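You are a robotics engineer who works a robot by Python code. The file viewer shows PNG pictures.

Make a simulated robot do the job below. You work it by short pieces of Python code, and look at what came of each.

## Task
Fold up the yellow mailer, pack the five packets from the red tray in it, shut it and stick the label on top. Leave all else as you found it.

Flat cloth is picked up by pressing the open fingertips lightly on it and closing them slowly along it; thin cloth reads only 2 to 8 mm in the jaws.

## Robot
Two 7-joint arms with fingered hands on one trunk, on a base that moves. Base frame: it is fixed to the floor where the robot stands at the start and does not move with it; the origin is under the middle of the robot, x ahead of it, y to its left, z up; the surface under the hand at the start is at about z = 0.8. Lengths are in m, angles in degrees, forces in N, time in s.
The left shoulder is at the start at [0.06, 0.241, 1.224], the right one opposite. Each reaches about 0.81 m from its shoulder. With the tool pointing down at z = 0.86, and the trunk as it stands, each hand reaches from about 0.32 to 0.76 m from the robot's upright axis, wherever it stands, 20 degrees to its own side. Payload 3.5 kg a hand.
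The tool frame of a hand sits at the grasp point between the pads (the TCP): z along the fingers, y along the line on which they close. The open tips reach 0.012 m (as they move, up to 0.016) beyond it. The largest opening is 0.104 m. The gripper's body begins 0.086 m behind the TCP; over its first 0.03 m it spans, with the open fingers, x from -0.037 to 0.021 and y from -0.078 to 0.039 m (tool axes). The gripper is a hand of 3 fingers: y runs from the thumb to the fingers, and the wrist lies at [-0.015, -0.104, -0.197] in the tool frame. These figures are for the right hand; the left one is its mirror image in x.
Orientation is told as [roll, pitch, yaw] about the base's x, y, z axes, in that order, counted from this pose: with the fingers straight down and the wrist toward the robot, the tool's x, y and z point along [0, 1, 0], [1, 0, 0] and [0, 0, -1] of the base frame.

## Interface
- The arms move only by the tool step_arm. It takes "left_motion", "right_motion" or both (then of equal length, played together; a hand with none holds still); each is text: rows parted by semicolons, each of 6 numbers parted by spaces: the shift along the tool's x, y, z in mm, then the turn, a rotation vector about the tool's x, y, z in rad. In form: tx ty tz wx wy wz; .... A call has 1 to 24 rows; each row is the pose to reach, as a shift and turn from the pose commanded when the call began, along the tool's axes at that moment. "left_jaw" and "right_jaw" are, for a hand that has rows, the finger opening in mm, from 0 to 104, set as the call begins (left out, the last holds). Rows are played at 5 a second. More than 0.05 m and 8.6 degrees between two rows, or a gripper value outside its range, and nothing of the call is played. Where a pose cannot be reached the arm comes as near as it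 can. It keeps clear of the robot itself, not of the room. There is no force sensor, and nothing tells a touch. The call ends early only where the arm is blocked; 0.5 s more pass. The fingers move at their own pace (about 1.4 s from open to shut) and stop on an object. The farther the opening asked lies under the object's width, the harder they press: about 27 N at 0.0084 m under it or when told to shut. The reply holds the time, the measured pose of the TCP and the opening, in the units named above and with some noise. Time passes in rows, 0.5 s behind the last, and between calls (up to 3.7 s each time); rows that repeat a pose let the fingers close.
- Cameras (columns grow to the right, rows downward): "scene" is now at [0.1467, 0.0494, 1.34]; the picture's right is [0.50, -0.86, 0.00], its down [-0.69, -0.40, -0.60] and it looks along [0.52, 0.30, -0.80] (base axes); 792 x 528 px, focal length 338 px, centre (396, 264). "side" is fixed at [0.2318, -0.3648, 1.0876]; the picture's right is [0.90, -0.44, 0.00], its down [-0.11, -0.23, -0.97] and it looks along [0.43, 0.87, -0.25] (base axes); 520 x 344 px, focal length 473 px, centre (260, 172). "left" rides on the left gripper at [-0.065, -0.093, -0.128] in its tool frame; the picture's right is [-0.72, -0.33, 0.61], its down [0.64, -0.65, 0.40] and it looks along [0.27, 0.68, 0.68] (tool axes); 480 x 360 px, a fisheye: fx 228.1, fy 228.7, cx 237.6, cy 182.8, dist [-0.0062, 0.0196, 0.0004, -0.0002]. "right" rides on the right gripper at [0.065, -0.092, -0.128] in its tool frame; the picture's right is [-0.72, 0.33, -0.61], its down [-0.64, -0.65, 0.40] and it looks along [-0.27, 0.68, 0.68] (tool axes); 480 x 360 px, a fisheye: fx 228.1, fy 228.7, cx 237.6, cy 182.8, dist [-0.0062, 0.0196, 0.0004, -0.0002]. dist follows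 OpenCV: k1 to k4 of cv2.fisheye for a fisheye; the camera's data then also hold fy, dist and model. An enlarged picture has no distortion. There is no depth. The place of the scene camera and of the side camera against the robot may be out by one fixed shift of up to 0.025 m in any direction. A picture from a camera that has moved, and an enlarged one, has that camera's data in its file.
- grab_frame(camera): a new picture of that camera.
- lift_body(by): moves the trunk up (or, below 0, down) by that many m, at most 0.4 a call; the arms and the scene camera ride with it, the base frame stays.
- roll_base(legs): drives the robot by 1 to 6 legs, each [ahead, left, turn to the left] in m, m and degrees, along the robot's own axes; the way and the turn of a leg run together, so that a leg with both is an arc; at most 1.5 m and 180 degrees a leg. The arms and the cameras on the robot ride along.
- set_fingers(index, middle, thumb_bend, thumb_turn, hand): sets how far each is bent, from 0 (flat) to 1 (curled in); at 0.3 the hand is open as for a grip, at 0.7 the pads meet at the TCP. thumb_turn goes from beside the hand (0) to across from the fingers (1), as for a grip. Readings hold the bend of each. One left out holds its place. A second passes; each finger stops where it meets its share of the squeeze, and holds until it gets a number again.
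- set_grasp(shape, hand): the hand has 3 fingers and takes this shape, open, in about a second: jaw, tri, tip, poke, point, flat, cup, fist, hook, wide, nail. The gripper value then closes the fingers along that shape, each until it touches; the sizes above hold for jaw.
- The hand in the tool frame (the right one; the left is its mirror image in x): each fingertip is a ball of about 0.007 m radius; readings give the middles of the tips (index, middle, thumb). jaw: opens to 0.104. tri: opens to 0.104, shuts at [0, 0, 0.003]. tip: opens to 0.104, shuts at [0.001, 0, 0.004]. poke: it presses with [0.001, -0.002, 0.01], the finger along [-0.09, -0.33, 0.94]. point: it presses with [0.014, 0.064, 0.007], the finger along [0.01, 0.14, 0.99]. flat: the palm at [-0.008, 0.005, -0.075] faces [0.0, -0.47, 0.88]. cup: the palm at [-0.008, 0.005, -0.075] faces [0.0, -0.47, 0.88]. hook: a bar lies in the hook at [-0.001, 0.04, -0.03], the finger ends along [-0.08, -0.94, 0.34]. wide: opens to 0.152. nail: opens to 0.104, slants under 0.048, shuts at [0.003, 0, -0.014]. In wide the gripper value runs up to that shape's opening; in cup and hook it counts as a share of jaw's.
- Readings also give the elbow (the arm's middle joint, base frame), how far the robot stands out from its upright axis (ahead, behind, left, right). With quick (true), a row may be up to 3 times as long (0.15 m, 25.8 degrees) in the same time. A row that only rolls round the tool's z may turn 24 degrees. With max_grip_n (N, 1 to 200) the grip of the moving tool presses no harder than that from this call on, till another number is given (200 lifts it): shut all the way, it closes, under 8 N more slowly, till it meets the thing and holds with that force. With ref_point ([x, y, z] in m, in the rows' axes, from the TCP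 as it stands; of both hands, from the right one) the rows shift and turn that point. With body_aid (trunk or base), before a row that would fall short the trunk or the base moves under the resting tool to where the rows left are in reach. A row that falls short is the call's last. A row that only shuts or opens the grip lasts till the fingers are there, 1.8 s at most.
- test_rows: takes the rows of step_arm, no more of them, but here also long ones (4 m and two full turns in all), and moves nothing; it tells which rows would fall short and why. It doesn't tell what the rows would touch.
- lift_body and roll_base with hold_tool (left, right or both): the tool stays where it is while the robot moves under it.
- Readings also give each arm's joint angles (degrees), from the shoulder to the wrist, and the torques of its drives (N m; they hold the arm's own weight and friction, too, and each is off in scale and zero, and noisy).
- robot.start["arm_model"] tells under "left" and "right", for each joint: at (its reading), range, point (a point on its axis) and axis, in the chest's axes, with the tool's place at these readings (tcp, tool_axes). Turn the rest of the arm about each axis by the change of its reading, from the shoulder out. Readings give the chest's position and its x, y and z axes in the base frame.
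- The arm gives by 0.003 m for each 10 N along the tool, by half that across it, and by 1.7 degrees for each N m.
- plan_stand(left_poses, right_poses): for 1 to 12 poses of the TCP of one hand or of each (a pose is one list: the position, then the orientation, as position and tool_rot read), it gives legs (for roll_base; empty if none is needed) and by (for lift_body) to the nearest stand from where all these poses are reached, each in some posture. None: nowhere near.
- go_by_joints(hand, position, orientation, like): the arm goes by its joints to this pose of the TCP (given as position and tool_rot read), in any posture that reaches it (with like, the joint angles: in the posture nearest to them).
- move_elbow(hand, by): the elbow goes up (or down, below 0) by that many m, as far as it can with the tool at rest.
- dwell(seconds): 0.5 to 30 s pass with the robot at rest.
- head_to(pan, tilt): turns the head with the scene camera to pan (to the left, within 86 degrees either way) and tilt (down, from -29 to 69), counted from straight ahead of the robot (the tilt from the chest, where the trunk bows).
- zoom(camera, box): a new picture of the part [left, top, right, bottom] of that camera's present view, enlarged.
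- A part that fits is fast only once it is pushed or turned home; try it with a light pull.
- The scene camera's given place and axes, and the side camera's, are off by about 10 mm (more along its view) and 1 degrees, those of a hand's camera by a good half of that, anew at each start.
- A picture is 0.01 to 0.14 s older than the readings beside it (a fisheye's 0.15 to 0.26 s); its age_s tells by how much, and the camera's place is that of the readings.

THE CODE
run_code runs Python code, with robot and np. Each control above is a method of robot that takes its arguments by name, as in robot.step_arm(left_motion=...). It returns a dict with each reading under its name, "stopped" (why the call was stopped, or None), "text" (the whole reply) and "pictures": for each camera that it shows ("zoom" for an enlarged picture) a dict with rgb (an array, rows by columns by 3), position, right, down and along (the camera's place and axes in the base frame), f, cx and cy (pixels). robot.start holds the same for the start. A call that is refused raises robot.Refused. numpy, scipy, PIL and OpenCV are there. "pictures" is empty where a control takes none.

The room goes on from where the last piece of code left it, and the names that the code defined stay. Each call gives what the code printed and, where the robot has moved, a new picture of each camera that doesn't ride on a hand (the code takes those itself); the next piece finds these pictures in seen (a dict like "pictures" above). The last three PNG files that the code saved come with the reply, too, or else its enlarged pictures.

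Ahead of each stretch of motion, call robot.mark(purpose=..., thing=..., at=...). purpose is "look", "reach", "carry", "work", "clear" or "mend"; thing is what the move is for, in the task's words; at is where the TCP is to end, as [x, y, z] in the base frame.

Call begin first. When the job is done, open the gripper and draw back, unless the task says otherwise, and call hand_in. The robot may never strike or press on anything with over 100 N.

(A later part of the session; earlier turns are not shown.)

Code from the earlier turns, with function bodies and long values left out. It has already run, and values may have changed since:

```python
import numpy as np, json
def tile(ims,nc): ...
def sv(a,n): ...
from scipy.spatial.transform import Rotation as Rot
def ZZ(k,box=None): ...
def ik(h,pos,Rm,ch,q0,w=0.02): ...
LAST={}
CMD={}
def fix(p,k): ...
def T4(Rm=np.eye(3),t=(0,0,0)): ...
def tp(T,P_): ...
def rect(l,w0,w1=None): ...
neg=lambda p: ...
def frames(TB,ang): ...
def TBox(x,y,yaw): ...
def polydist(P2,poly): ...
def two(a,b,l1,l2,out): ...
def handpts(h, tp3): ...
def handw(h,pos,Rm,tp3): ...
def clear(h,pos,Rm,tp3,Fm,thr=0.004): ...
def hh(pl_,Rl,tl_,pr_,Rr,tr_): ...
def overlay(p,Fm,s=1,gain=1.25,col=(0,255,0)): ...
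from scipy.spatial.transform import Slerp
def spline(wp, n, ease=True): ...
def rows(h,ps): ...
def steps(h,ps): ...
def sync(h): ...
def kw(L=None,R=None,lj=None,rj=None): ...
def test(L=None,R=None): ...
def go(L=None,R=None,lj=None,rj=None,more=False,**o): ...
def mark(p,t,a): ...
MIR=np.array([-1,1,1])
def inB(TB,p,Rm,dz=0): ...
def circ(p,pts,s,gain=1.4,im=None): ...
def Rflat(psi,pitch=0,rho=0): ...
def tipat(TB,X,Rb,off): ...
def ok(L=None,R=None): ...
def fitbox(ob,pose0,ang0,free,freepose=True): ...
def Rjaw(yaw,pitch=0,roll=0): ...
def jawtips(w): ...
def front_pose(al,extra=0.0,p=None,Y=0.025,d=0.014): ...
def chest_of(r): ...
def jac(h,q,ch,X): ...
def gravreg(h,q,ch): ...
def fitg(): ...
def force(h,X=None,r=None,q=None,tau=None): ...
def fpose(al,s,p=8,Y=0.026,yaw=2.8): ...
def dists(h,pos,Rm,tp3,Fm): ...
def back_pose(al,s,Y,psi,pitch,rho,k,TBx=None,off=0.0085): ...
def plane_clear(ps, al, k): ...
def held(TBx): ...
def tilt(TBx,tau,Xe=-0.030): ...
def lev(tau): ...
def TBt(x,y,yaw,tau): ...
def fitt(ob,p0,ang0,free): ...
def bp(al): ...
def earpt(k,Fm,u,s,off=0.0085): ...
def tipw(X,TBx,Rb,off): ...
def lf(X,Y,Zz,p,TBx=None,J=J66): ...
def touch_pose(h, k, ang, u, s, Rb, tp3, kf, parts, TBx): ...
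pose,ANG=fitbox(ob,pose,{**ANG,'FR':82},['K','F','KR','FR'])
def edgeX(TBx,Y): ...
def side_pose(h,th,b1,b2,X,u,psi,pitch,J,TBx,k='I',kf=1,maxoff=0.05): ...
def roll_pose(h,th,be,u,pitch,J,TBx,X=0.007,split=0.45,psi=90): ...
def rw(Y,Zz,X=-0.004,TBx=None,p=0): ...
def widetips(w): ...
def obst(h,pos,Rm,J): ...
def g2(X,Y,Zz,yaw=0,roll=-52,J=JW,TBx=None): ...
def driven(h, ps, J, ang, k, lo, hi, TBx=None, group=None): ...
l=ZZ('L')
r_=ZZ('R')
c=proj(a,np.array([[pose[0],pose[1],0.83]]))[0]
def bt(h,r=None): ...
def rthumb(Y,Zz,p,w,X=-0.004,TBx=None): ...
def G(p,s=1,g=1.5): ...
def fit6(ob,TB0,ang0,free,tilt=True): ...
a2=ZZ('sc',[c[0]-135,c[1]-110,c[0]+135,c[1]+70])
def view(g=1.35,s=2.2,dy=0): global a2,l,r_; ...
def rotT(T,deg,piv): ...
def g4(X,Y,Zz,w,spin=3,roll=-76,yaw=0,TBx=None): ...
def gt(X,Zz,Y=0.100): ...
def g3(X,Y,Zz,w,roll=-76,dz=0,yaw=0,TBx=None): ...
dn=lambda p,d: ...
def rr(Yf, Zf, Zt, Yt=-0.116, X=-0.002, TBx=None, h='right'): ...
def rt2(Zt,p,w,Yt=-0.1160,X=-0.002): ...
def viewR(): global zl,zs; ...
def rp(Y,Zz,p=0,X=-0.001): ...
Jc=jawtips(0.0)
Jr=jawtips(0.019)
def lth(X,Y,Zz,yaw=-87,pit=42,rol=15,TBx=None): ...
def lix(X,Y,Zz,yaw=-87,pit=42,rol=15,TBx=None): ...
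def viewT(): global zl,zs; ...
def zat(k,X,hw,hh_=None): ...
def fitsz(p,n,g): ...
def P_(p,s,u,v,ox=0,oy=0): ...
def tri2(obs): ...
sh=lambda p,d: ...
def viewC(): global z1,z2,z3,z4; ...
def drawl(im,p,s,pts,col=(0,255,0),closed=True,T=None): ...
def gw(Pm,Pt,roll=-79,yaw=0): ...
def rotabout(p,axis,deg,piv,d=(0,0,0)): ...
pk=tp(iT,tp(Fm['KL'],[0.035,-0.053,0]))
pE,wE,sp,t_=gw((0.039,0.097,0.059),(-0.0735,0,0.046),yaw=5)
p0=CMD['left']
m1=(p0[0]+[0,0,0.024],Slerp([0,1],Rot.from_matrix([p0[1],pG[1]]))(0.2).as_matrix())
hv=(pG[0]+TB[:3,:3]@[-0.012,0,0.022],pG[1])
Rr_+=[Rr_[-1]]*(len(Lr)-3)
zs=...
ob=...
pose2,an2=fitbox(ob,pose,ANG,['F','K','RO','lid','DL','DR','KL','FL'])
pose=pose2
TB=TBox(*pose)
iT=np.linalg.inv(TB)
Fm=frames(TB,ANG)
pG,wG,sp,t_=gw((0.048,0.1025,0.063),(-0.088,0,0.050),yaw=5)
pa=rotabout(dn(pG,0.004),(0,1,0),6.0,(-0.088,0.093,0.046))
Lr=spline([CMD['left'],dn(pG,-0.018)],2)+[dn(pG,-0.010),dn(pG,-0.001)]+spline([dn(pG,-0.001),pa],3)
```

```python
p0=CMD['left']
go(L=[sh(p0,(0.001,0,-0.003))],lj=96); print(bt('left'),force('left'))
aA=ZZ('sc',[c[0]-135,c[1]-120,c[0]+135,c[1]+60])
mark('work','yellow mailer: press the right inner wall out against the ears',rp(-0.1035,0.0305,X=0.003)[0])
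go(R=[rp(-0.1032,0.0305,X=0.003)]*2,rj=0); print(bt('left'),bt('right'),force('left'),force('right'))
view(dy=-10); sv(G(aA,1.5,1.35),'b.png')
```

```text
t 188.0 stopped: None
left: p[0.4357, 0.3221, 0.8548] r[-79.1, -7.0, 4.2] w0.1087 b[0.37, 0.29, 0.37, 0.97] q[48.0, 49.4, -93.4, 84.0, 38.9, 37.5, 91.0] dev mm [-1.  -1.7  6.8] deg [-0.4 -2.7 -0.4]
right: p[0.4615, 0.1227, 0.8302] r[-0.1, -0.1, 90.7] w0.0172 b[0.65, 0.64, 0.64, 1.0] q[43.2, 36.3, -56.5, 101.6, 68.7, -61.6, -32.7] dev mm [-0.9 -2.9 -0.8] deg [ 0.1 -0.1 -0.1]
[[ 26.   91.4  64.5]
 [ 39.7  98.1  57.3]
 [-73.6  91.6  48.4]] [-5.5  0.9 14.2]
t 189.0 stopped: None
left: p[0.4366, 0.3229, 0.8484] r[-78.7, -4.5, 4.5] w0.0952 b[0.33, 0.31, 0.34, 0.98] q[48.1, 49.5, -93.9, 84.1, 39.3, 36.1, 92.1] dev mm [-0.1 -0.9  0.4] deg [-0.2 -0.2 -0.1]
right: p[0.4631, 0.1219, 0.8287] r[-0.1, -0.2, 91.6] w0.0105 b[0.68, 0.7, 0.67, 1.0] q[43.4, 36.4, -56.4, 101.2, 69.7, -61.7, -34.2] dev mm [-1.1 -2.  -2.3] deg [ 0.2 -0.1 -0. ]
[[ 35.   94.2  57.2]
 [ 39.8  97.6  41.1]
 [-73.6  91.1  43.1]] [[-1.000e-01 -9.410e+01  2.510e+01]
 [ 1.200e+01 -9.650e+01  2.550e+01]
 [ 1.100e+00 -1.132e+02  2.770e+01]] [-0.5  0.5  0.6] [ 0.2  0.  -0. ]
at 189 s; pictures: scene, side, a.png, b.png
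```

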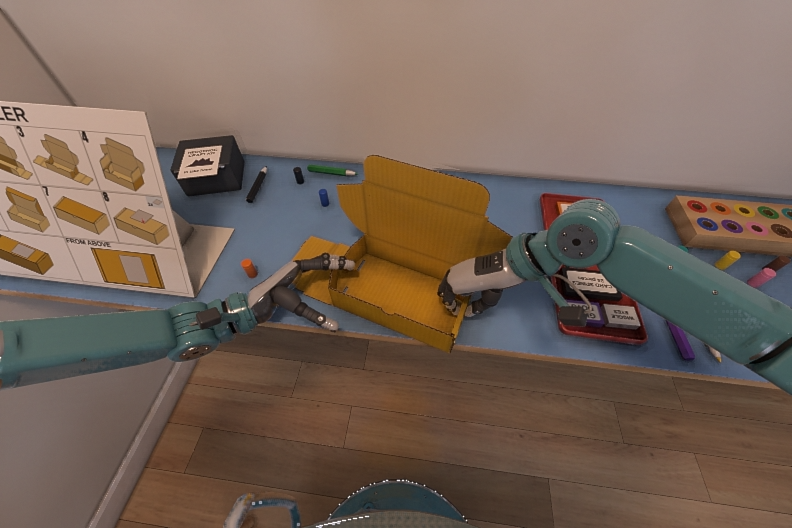

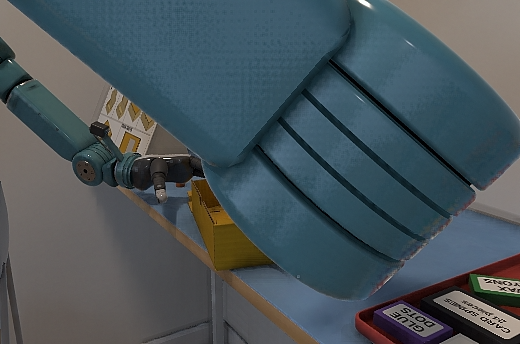

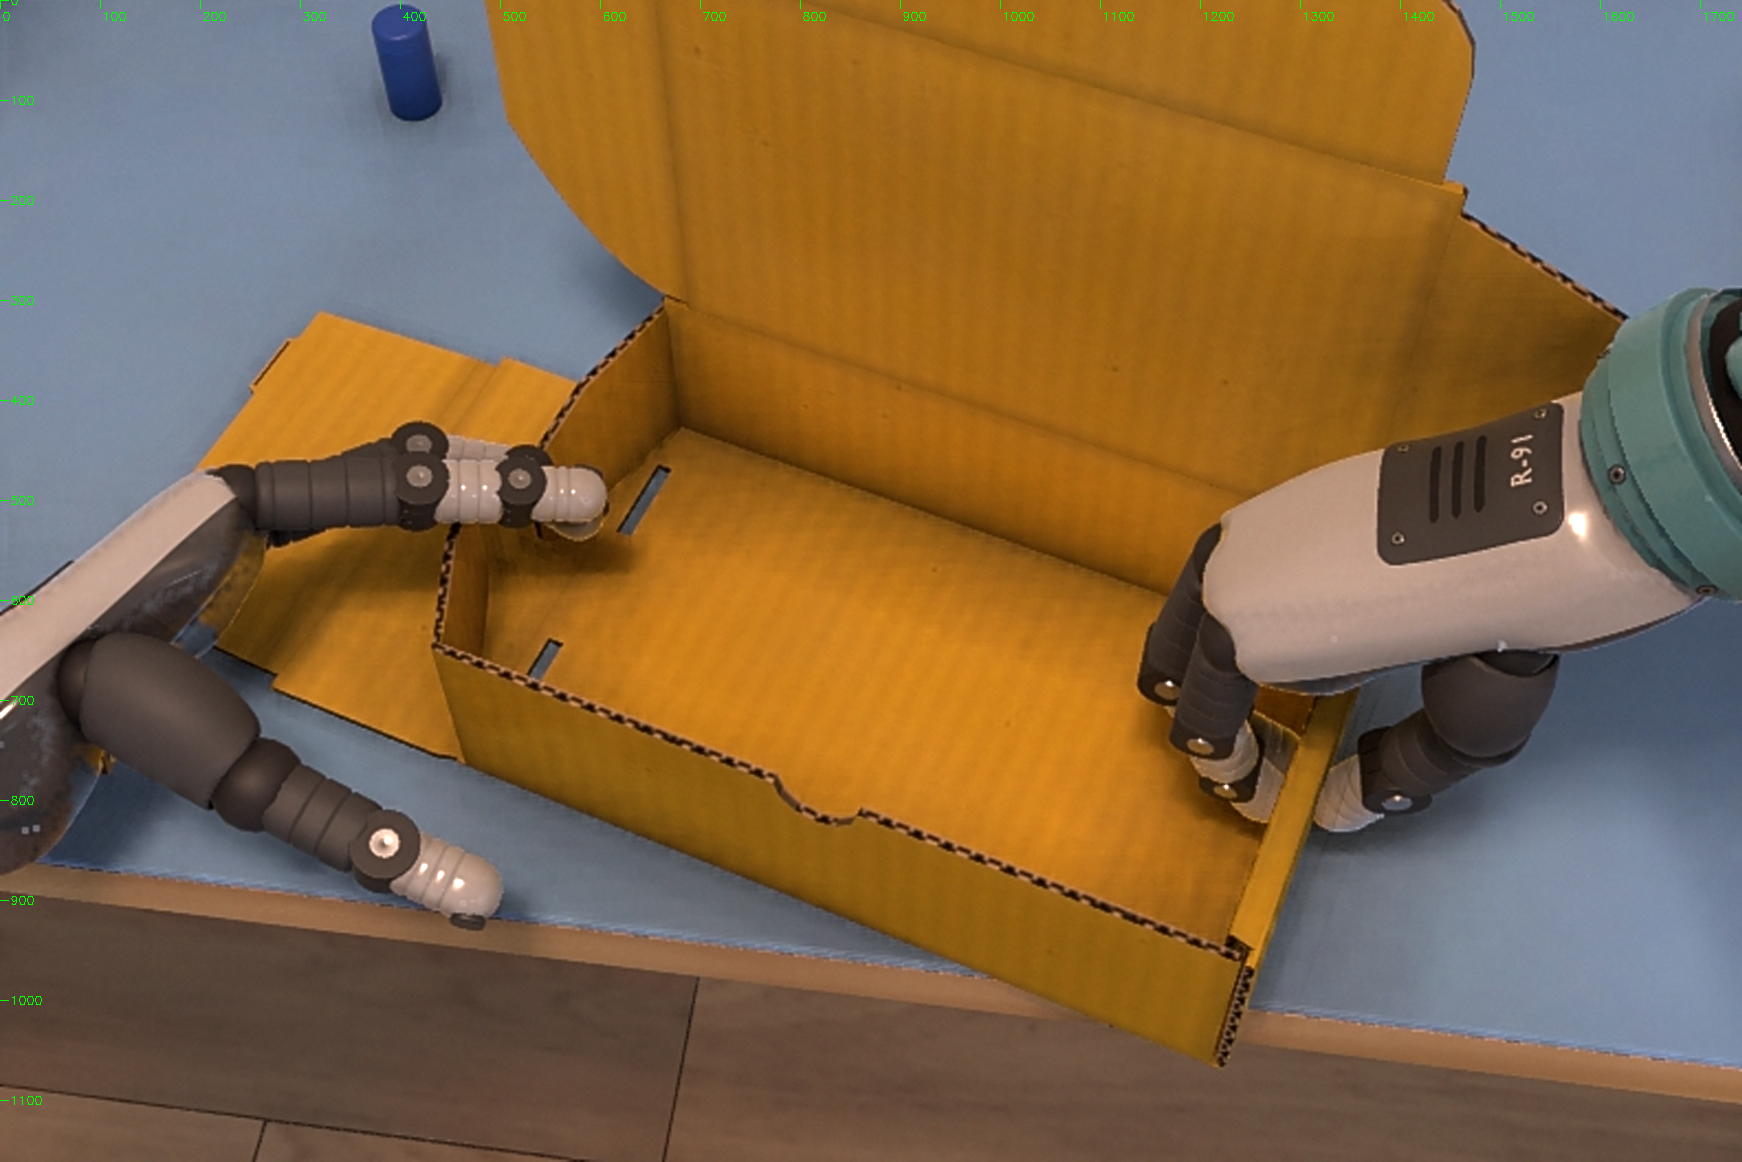

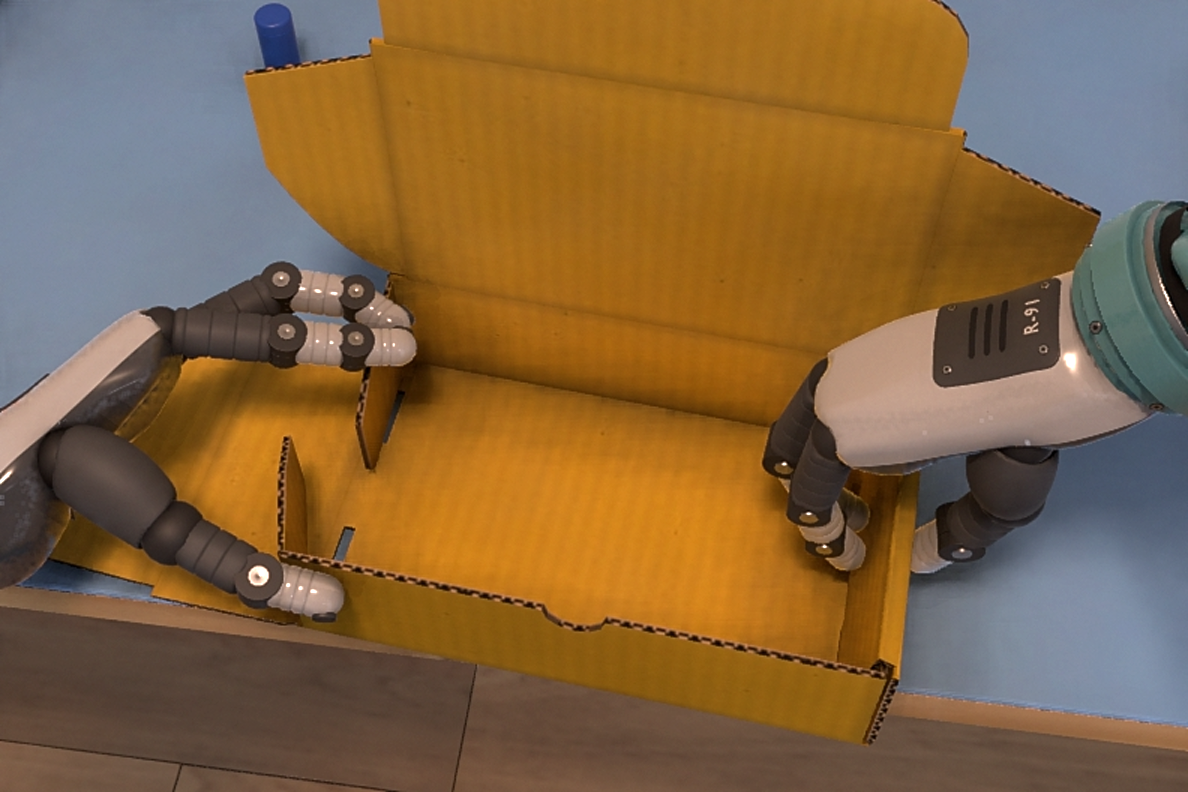

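```python
view(dy=-30); z1=zat('sc',tp(TB,[-0.04,-0.098,0.02]),30)
sv(tile([fitsz(z1,700,2.0),G(r_,700/360,1.5)],2),'b.png')
```

```text
at 189 s; pictures: a.png
```

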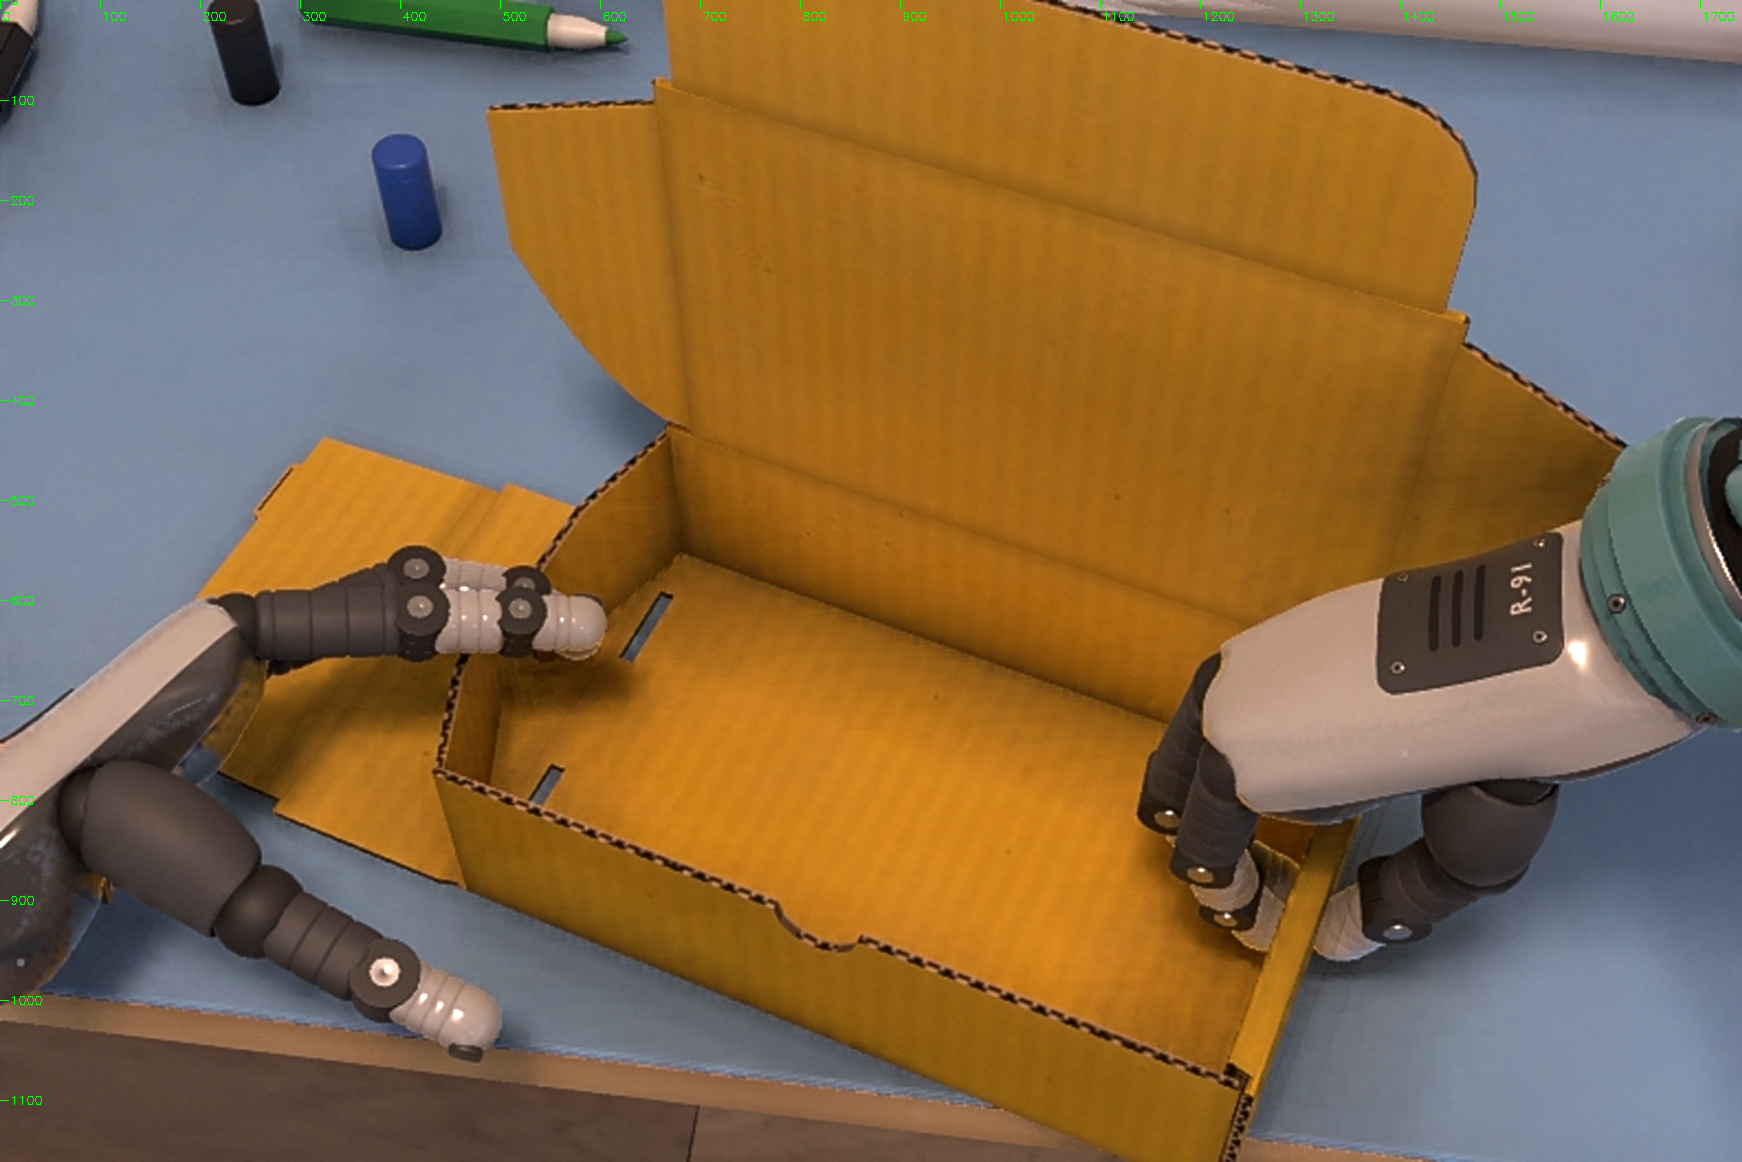

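```python
ob=[(a2,2.2,1240,1083,'F',(0.057,0.1045)),(a2,2.2,436,772,'F',(0.057,-0.1045)),(a2,2.2,1250,1098,'RO',(0.057,-0.065)),(a2,2.2,466,886,'F',(0,-0.1045)),
    (a2,2.2,1467,317,'lid',(0.124,-0.0965)),(a2,2.2,655,80,'lid',(0.124,0.0965)),(a2,2.2,489,108,'DL',(0.0485,-0.1)),(a2,2.2,668,430,'K',(0.0575,0.1045)),
    (a2,2.2,506,484,'LO',(0.057,-0.065)),(a2,2.2,666,594,'base',(0.0455,0.101)),(a2,2.2,627,659,'base',(0.0215,0.101)),(a2,2.2,558,766,'base',(-0.0215,0.101)),(a2,2.2,275,812,'LO',(0.057,0.065)),(a2,2.2,324,437,'LI',(0.0545,-0.058))]
pose2,an2=fitbox(ob,[0.48,0.224,-11],ANG,['F','K','RO','lid','DL'])
TBold=TB; pose=pose2; TB=TBox(*pose); iT=np.linalg.inv(TB); ANG.update({k:float(an2[k]) for k in ['F','K','RO','lid','DL']}); ANG.update(RS=65,RI=113); Fm=frames(TB,ANG)
print(bt('left'),bt('right'),edgeX(TB,-0.104),edgeX(TB,0.104))
z1=zat('sc',tp(TB,[-0.04,-0.102,0.03]),28); z4=zat('R',tp(TB,[-0.03,-0.104,0.04]),70); z3=zat('L',tp(TB,[-0.0,-0.100,0.03]),45); z2=zat('sd',tp(TB,[-0.06,-0.104,0.04]),35)
sv(tile([fitsz(z1,640,2.0),fitsz(z2,640,2.0),fitsz(z3,640,2.2),fitsz(z4,640,1.8)],2),'b.png')
```

```text
pose [  0.4822   0.2283 -10.1154] {'F': 89.0, 'FR': 98.0, 'FL': 68.9, 'K': 89.9, 'lid': -0.5, 'DR': 2.5, 'KR': 98.0, 'KL': 84.5, 'RO': 88.3, 'RS': 50.0, 'RI': 118.0, 'DL': 1.0, 'LO': 0.0} res [0.6 0.4 0.1 1.9 0.8 0.8 0.4 1.1 0.6 0.9 0.9 1.3 0.  0.7]
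[[  -8.2   93.9   57.2]
 [  -4.2   98.2   41.1]
 [-113.9   68.7   43.1]] [[  -4.2  -97.6   25.1]
 [   8.1  -97.5   25.5]
 [   0.9 -116.1   27.7]] -0.048843739224515056 -0.11012204974799779
at 189 s; pictures: b.png
```

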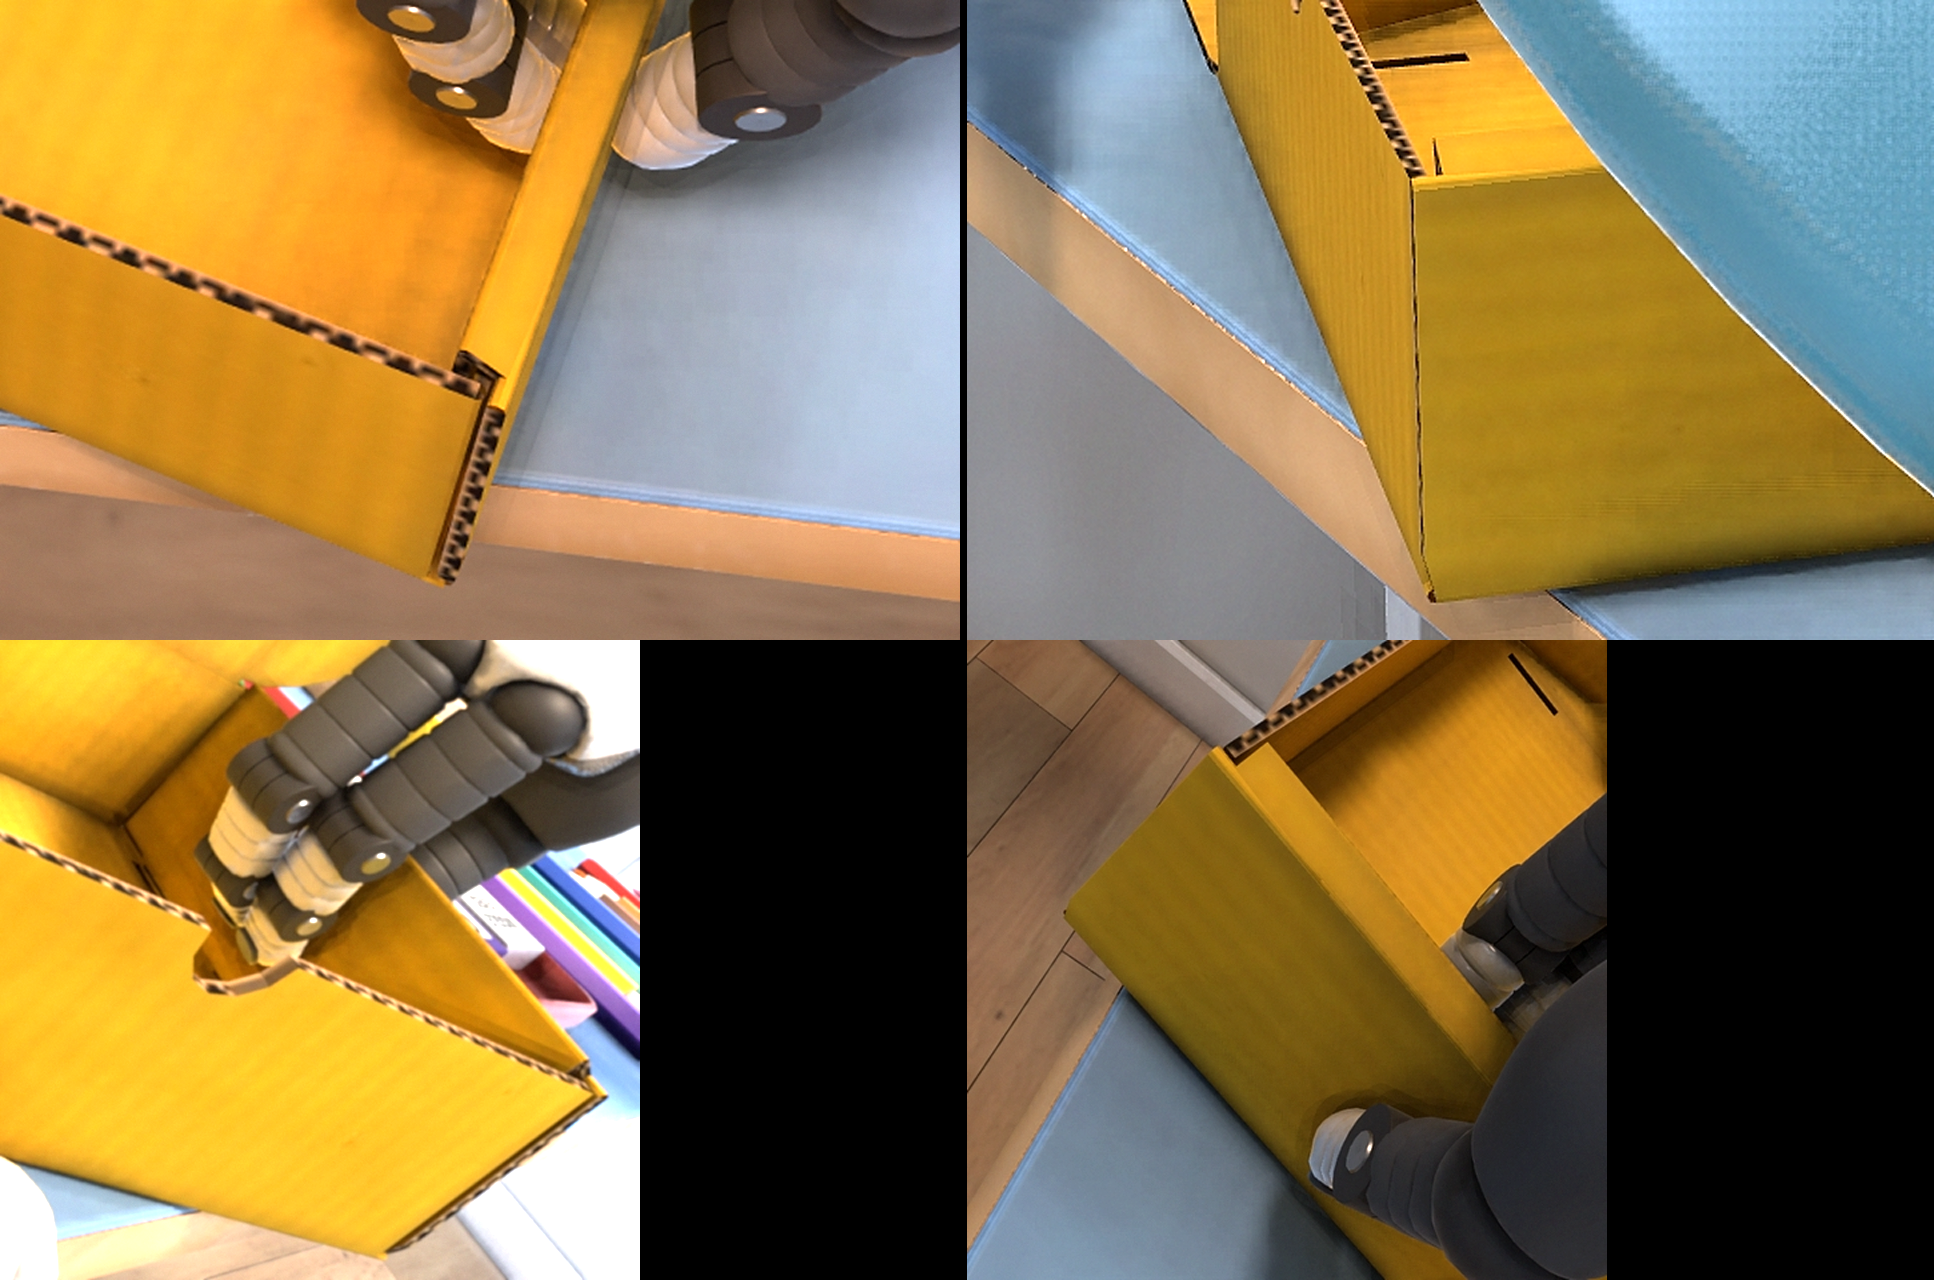

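```python
pRn=rotabout(CMD['right'],(0,0,1),-9,tp(iT,CMD['right'][0])); print(tp(iT,pRn[0]),clear('right',*pRn,jawtips(0.006),Fm,0.006))
J6=jawtips(0.006)
for yw in(-90,-97,-102):
  for X in(-0.042,-0.046):
    ps=lix(X,-0.1005,0.060,yaw=yw); print(yw,X,np.round(tp(iT,ps[0]+(Jc*MIR)@ps[1].T)*1000,1).tolist(),hh(*ps,Jc,*pRn,J6),clear('left',*ps,Jc,Fm,0.006)[-2:],ik('left',*ps,chest_of(LAST),LAST['left_joint angles'])[1:3])
hov=lix(-0.048,-0.1005,0.083,yaw=-98); p0=CMD['left']; sl_=Slerp([0,1],Rot.from_matrix([p0[1],hov[1]])); print(np.degrees(Rot.from_matrix(hov[1]@p0[1].T).magnitude()),tp(iT,p0[0]))
w1=[p0,dn(p0,-0.025),(tp(TB,[-0.058,0.06,0.098]),sl_(0.15).as_matrix()),(tp(TB,[-0.056,0.02,0.110]),sl_(0.42).as_matrix())]
w2=[w1[-1],(tp(TB,[-0.060,-0.05,0.104]),sl_(0.82).as_matrix()),hov]
L1=spline(w1,9); L2=spline(w2,10); R1=[CMD['right']]*2+spline([CMD['right'],pRn],7)
for a_ in L1: print(np.round(tp(iT,a_[0])*1000),clear('left',*a_,widetips(0.096),Fm,0.006),hh(*a_,widetips(0.096),*CMD['right'],J6)[0])
for i,a_ in enumerate(L2): Jx=widetips(max(0,0.096-0.015*(i+1))); print(np.round(tp(iT,a_[0])*1000),clear('left',*a_,Jx,Fm,0.006),hh(*a_,Jx,*pRn,J6))
print(ok(L1,R1),ok(L1+L2))
```

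```text
[ 0.00066745 -0.1059019   0.0305    ] ['FR/index:-8', 'KR/index:2', 'KR/middle:-7', 'RO/index:4', 'RO/middle:5', 'RO/thumb:-0', 'RI/index:-4', 'RI/middle:-3']
-90 -0.042 [[-42.0, -100.5, 60.0], [-25.4, -98.1, 62.7], [-36.3, -87.8, 51.3]] (5, np.str_('middle1'), np.str_('index1')) ['RI/middle:-4', 'RI/thumb:6'] (np.float64(3.070567752477739e-16), np.float64(48.87793978498088))
-90 -0.046 [[-46.0, -100.5, 60.0], [-29.4, -98.1, 62.7], [-40.3, -87.8, 51.3]] (8, np.str_('middle1'), np.str_('index1')) ['RI/middle:-4', 'RI/thumb:6'] (np.float64(4.462886740488228e-16), np.float64(49.51132718342285))
-97 -0.042 [[-42.0, -100.5, 60.0], [-25.2, -100.1, 62.7], [-34.8, -88.6, 51.3]] (4, np.str_('middle1'), np.str_('index1')) ['RI/middle:-6', 'RI/thumb:5'] (np.float64(4.735890455701722e-16), np.float64(44.582317011866564))
-97 -0.046 [[-46.0, -100.5, 60.0], [-29.2, -100.1, 62.7], [-38.8, -88.6, 51.3]] (7, np.str_('middle1'), np.str_('index1')) ['RI/middle:-6', 'RI/thumb:5'] (np.float64(4.090908155423391e-16), np.float64(45.27764251305415))
-102 -0.042 [[-42.0, -100.5, 60.0], [-25.2, -101.6, 62.7], [-33.8, -89.3, 51.3]] (3, np.str_('middle1'), np.str_('index1')) ['RI/middle:-7', 'RI/thumb:4'] (np.float64(8.193313267997607e-16), np.float64(41.073327214023266))
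-102 -0.046 [[-46.0, -100.5, 60.0], [-29.2, -101.6, 62.7], [-37.8, -89.3, 51.3]] (7, np.str_('middle1'), np.str_('index1')) ['RI/middle:-7', 'RI/thumb:4'] (np.float64(5.273655810397472e-16), np.float64(41.83173832878015))
106.57545901140814 [-0.0615504   0.0859783   0.04745608]
[-62.  86.  63.] ['FL/middle:4'] 147
[-61.  86.  76.] [] 146
[-60.  77.  88.] [] 134
[-58.  61.  98.] [] 114
[-57.  49. 103.] [] 99
[-56.  38. 107.] [] 86
[-56.  29. 109.] [] 76
[-56.  24. 110.] [] 70
[-56.  20. 110.] [] 65
[-58.  16. 110.] [] (65, np.str_('index'), np.str_('index1'))
[-61.  10. 110.] [] (59, np.str_('middle'), np.str_('index1'))
[-63.   1. 109.] [] (52, np.str_('middle'), np.str_('index1'))
[-64. -12. 108.] [] (42, np.str_('middle'), np.str_('index1'))
[-63. -28. 107.] [] (32, np.str_('middle'), np.str_('index1'))
[-61. -45. 105.] [] (23, np.str_('middle'), np.str_('index1'))
[-57. -61. 101.] [] (14, np.str_('middle'), np.str_('index1'))
[-51. -75.  93.] [] (8, np.str_('middle'), np.str_('index1'))
[-46. -85.  87.] [] (9, np.str_('middle'), np.str_('index1'))
[-42. -93.  82.] [] (7, np.str_('middle'), np.str_('palm'))
NOT OK [(18, np.float64(9.1))] every row is in reach
left fingertips at the last pose, as now bent (base frame): [[0.405, 0.102, 0.916], [0.42, 0.095, 0.925], [0.437, 0.18, 0.844]]
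True False
at 189 s; pictures: scene, side
```

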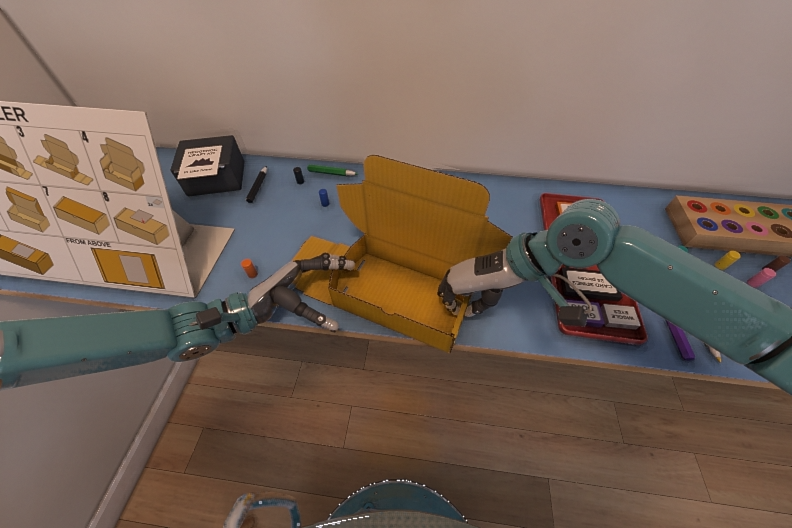

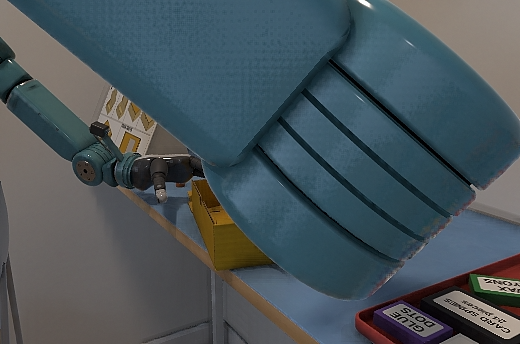

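```python
hov=lix(-0.048,-0.1005,0.081,yaw=-95); sl_=Slerp([0,1],Rot.from_matrix([p0[1],hov[1]]))
w1=[p0,dn(p0,-0.025),(tp(TB,[-0.058,0.06,0.098]),sl_(0.15).as_matrix()),(tp(TB,[-0.056,0.02,0.110]),sl_(0.42).as_matrix())]
w2=[w1[-1],(tp(TB,[-0.060,-0.05,0.104]),sl_(0.82).as_matrix()),hov]
L1=spline(w1,8); L2=spline(w2,11); pRn=rotabout(CMD['right'],(0,0,1),-8,tp(iT,CMD['right'][0])); R1=[CMD['right']]*2+spline([CMD['right'],pRn],6)
if ok(L1,R1) and ok(L1+L2):
    mark('reach','yellow mailer: top of the right side wall',hov[0])
    go(L=L1,R=R1); aA=ZZ('sc',[c[0]-135,c[1]-120,c[0]+135,c[1]+60])
    go(L=L2,lj=0); print(bt('left'),bt('right'))
    cp=tp(TB,[-0.061,-0.104,0.058]); viewC()
```

```text
NOT OK [(19, np.float64(9.0)), (0, np.float64(1.9))] every row is in reach
left fingertips at the last pose, as now bent (base frame): [[0.465, 0.232, 0.948], [0.482, 0.236, 0.94], [0.39, 0.272, 0.875]]
right fingertips at the last pose, as now bent (base frame): [[0.464, 0.133, 0.827], [0.476, 0.13, 0.828], [0.463, 0.114, 0.829]]
at 189 s; pictures: scene, side
```

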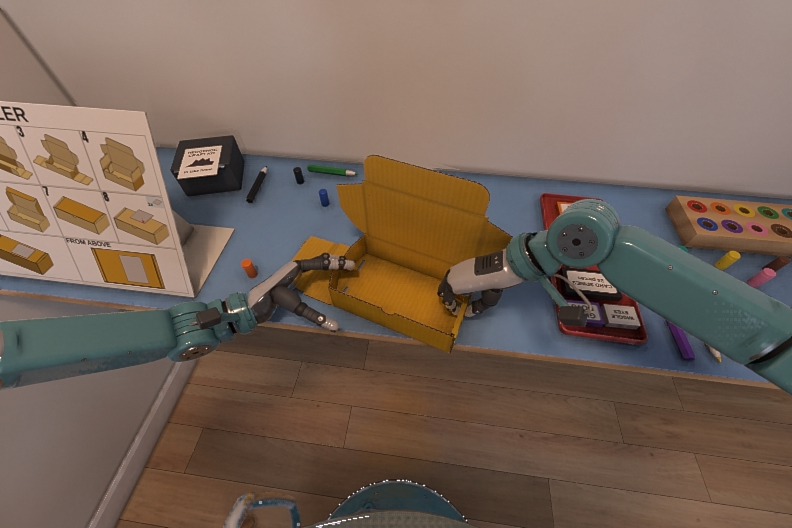

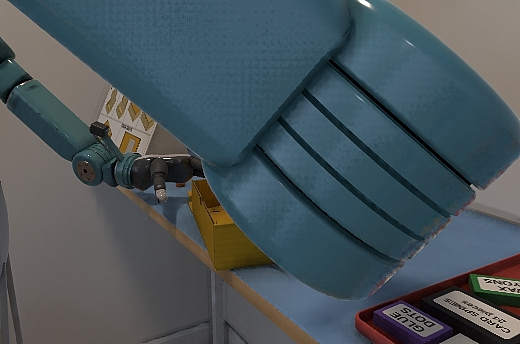

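```python
L1=spline(w1,9); R1=[CMD['right']]*2+spline([CMD['right'],pRn],7)
if ok(L1,R1) and ok(L1+L2):
    mark('reach','yellow mailer: top of the right side wall',hov[0])
    go(L=L1,R=R1)
    go(L=L2,lj=0); print(bt('left'),bt('right'))
    cp=tp(TB,[-0.061,-0.104,0.058]); viewC()
```

```text
t 191.6 stopped: None
left: p[0.4304, 0.2572, 0.9111] r[-56.9, -38.2, -25.2] w0.095 b[0.33, 0.33, 0.33, 0.97] q[59.3, 45.1, -95.8, 87.2, 19.6, 42.0, 75.9] dev mm [-0.1 -0.6  0.6] deg [-0.1 -0.2 -0.4]
right: p[0.4634, 0.1213, 0.8299] r[-0.1, 0.2, 83.8] w0.0099 b[0.69, 0.69, 0.67, 1.0] q[41.3, 37.2, -55.6, 104.3, 63.1, -60.2, -23.9] dev mm [-0.8 -2.6 -1.1] deg [-0.2 -0.1  0.2]
t 194.3 stopped: None
left: p[0.4232, 0.1438, 0.8811] r[15.1, -42.1, -105.3] w0.0269 b[0.59, 0.63, 0.57, 1.0] q[68.1, 25.5, -100.1, 79.7, -10.0, 43.0, 52.0] dev mm [-1.  -0.9  0.6] deg [-0.1 -0.  -0.1]
right: p[0.4633, 0.1216, 0.83] r[0.0, 0.1, 83.8] w0.0099 b[0.69, 0.69, 0.67, 1.0] q[41.3, 37.1, -55.6, 104.3, 63.1, -60.2, -23.9] dev mm [-0.9 -2.3 -1. ] deg [-0.1  0.   0.2]
[[ -49.9 -111.3   89.9]
 [ -33.5 -108.2   90.8]
 [ -41.3  -79.    63.6]] [[  -1.2  -98.3   26.8]
 [  10.6  -97.6   28.1]
 [   2.6 -116.4   28.5]]
at 195 s; pictures: scene, side, a.png, b.png
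```

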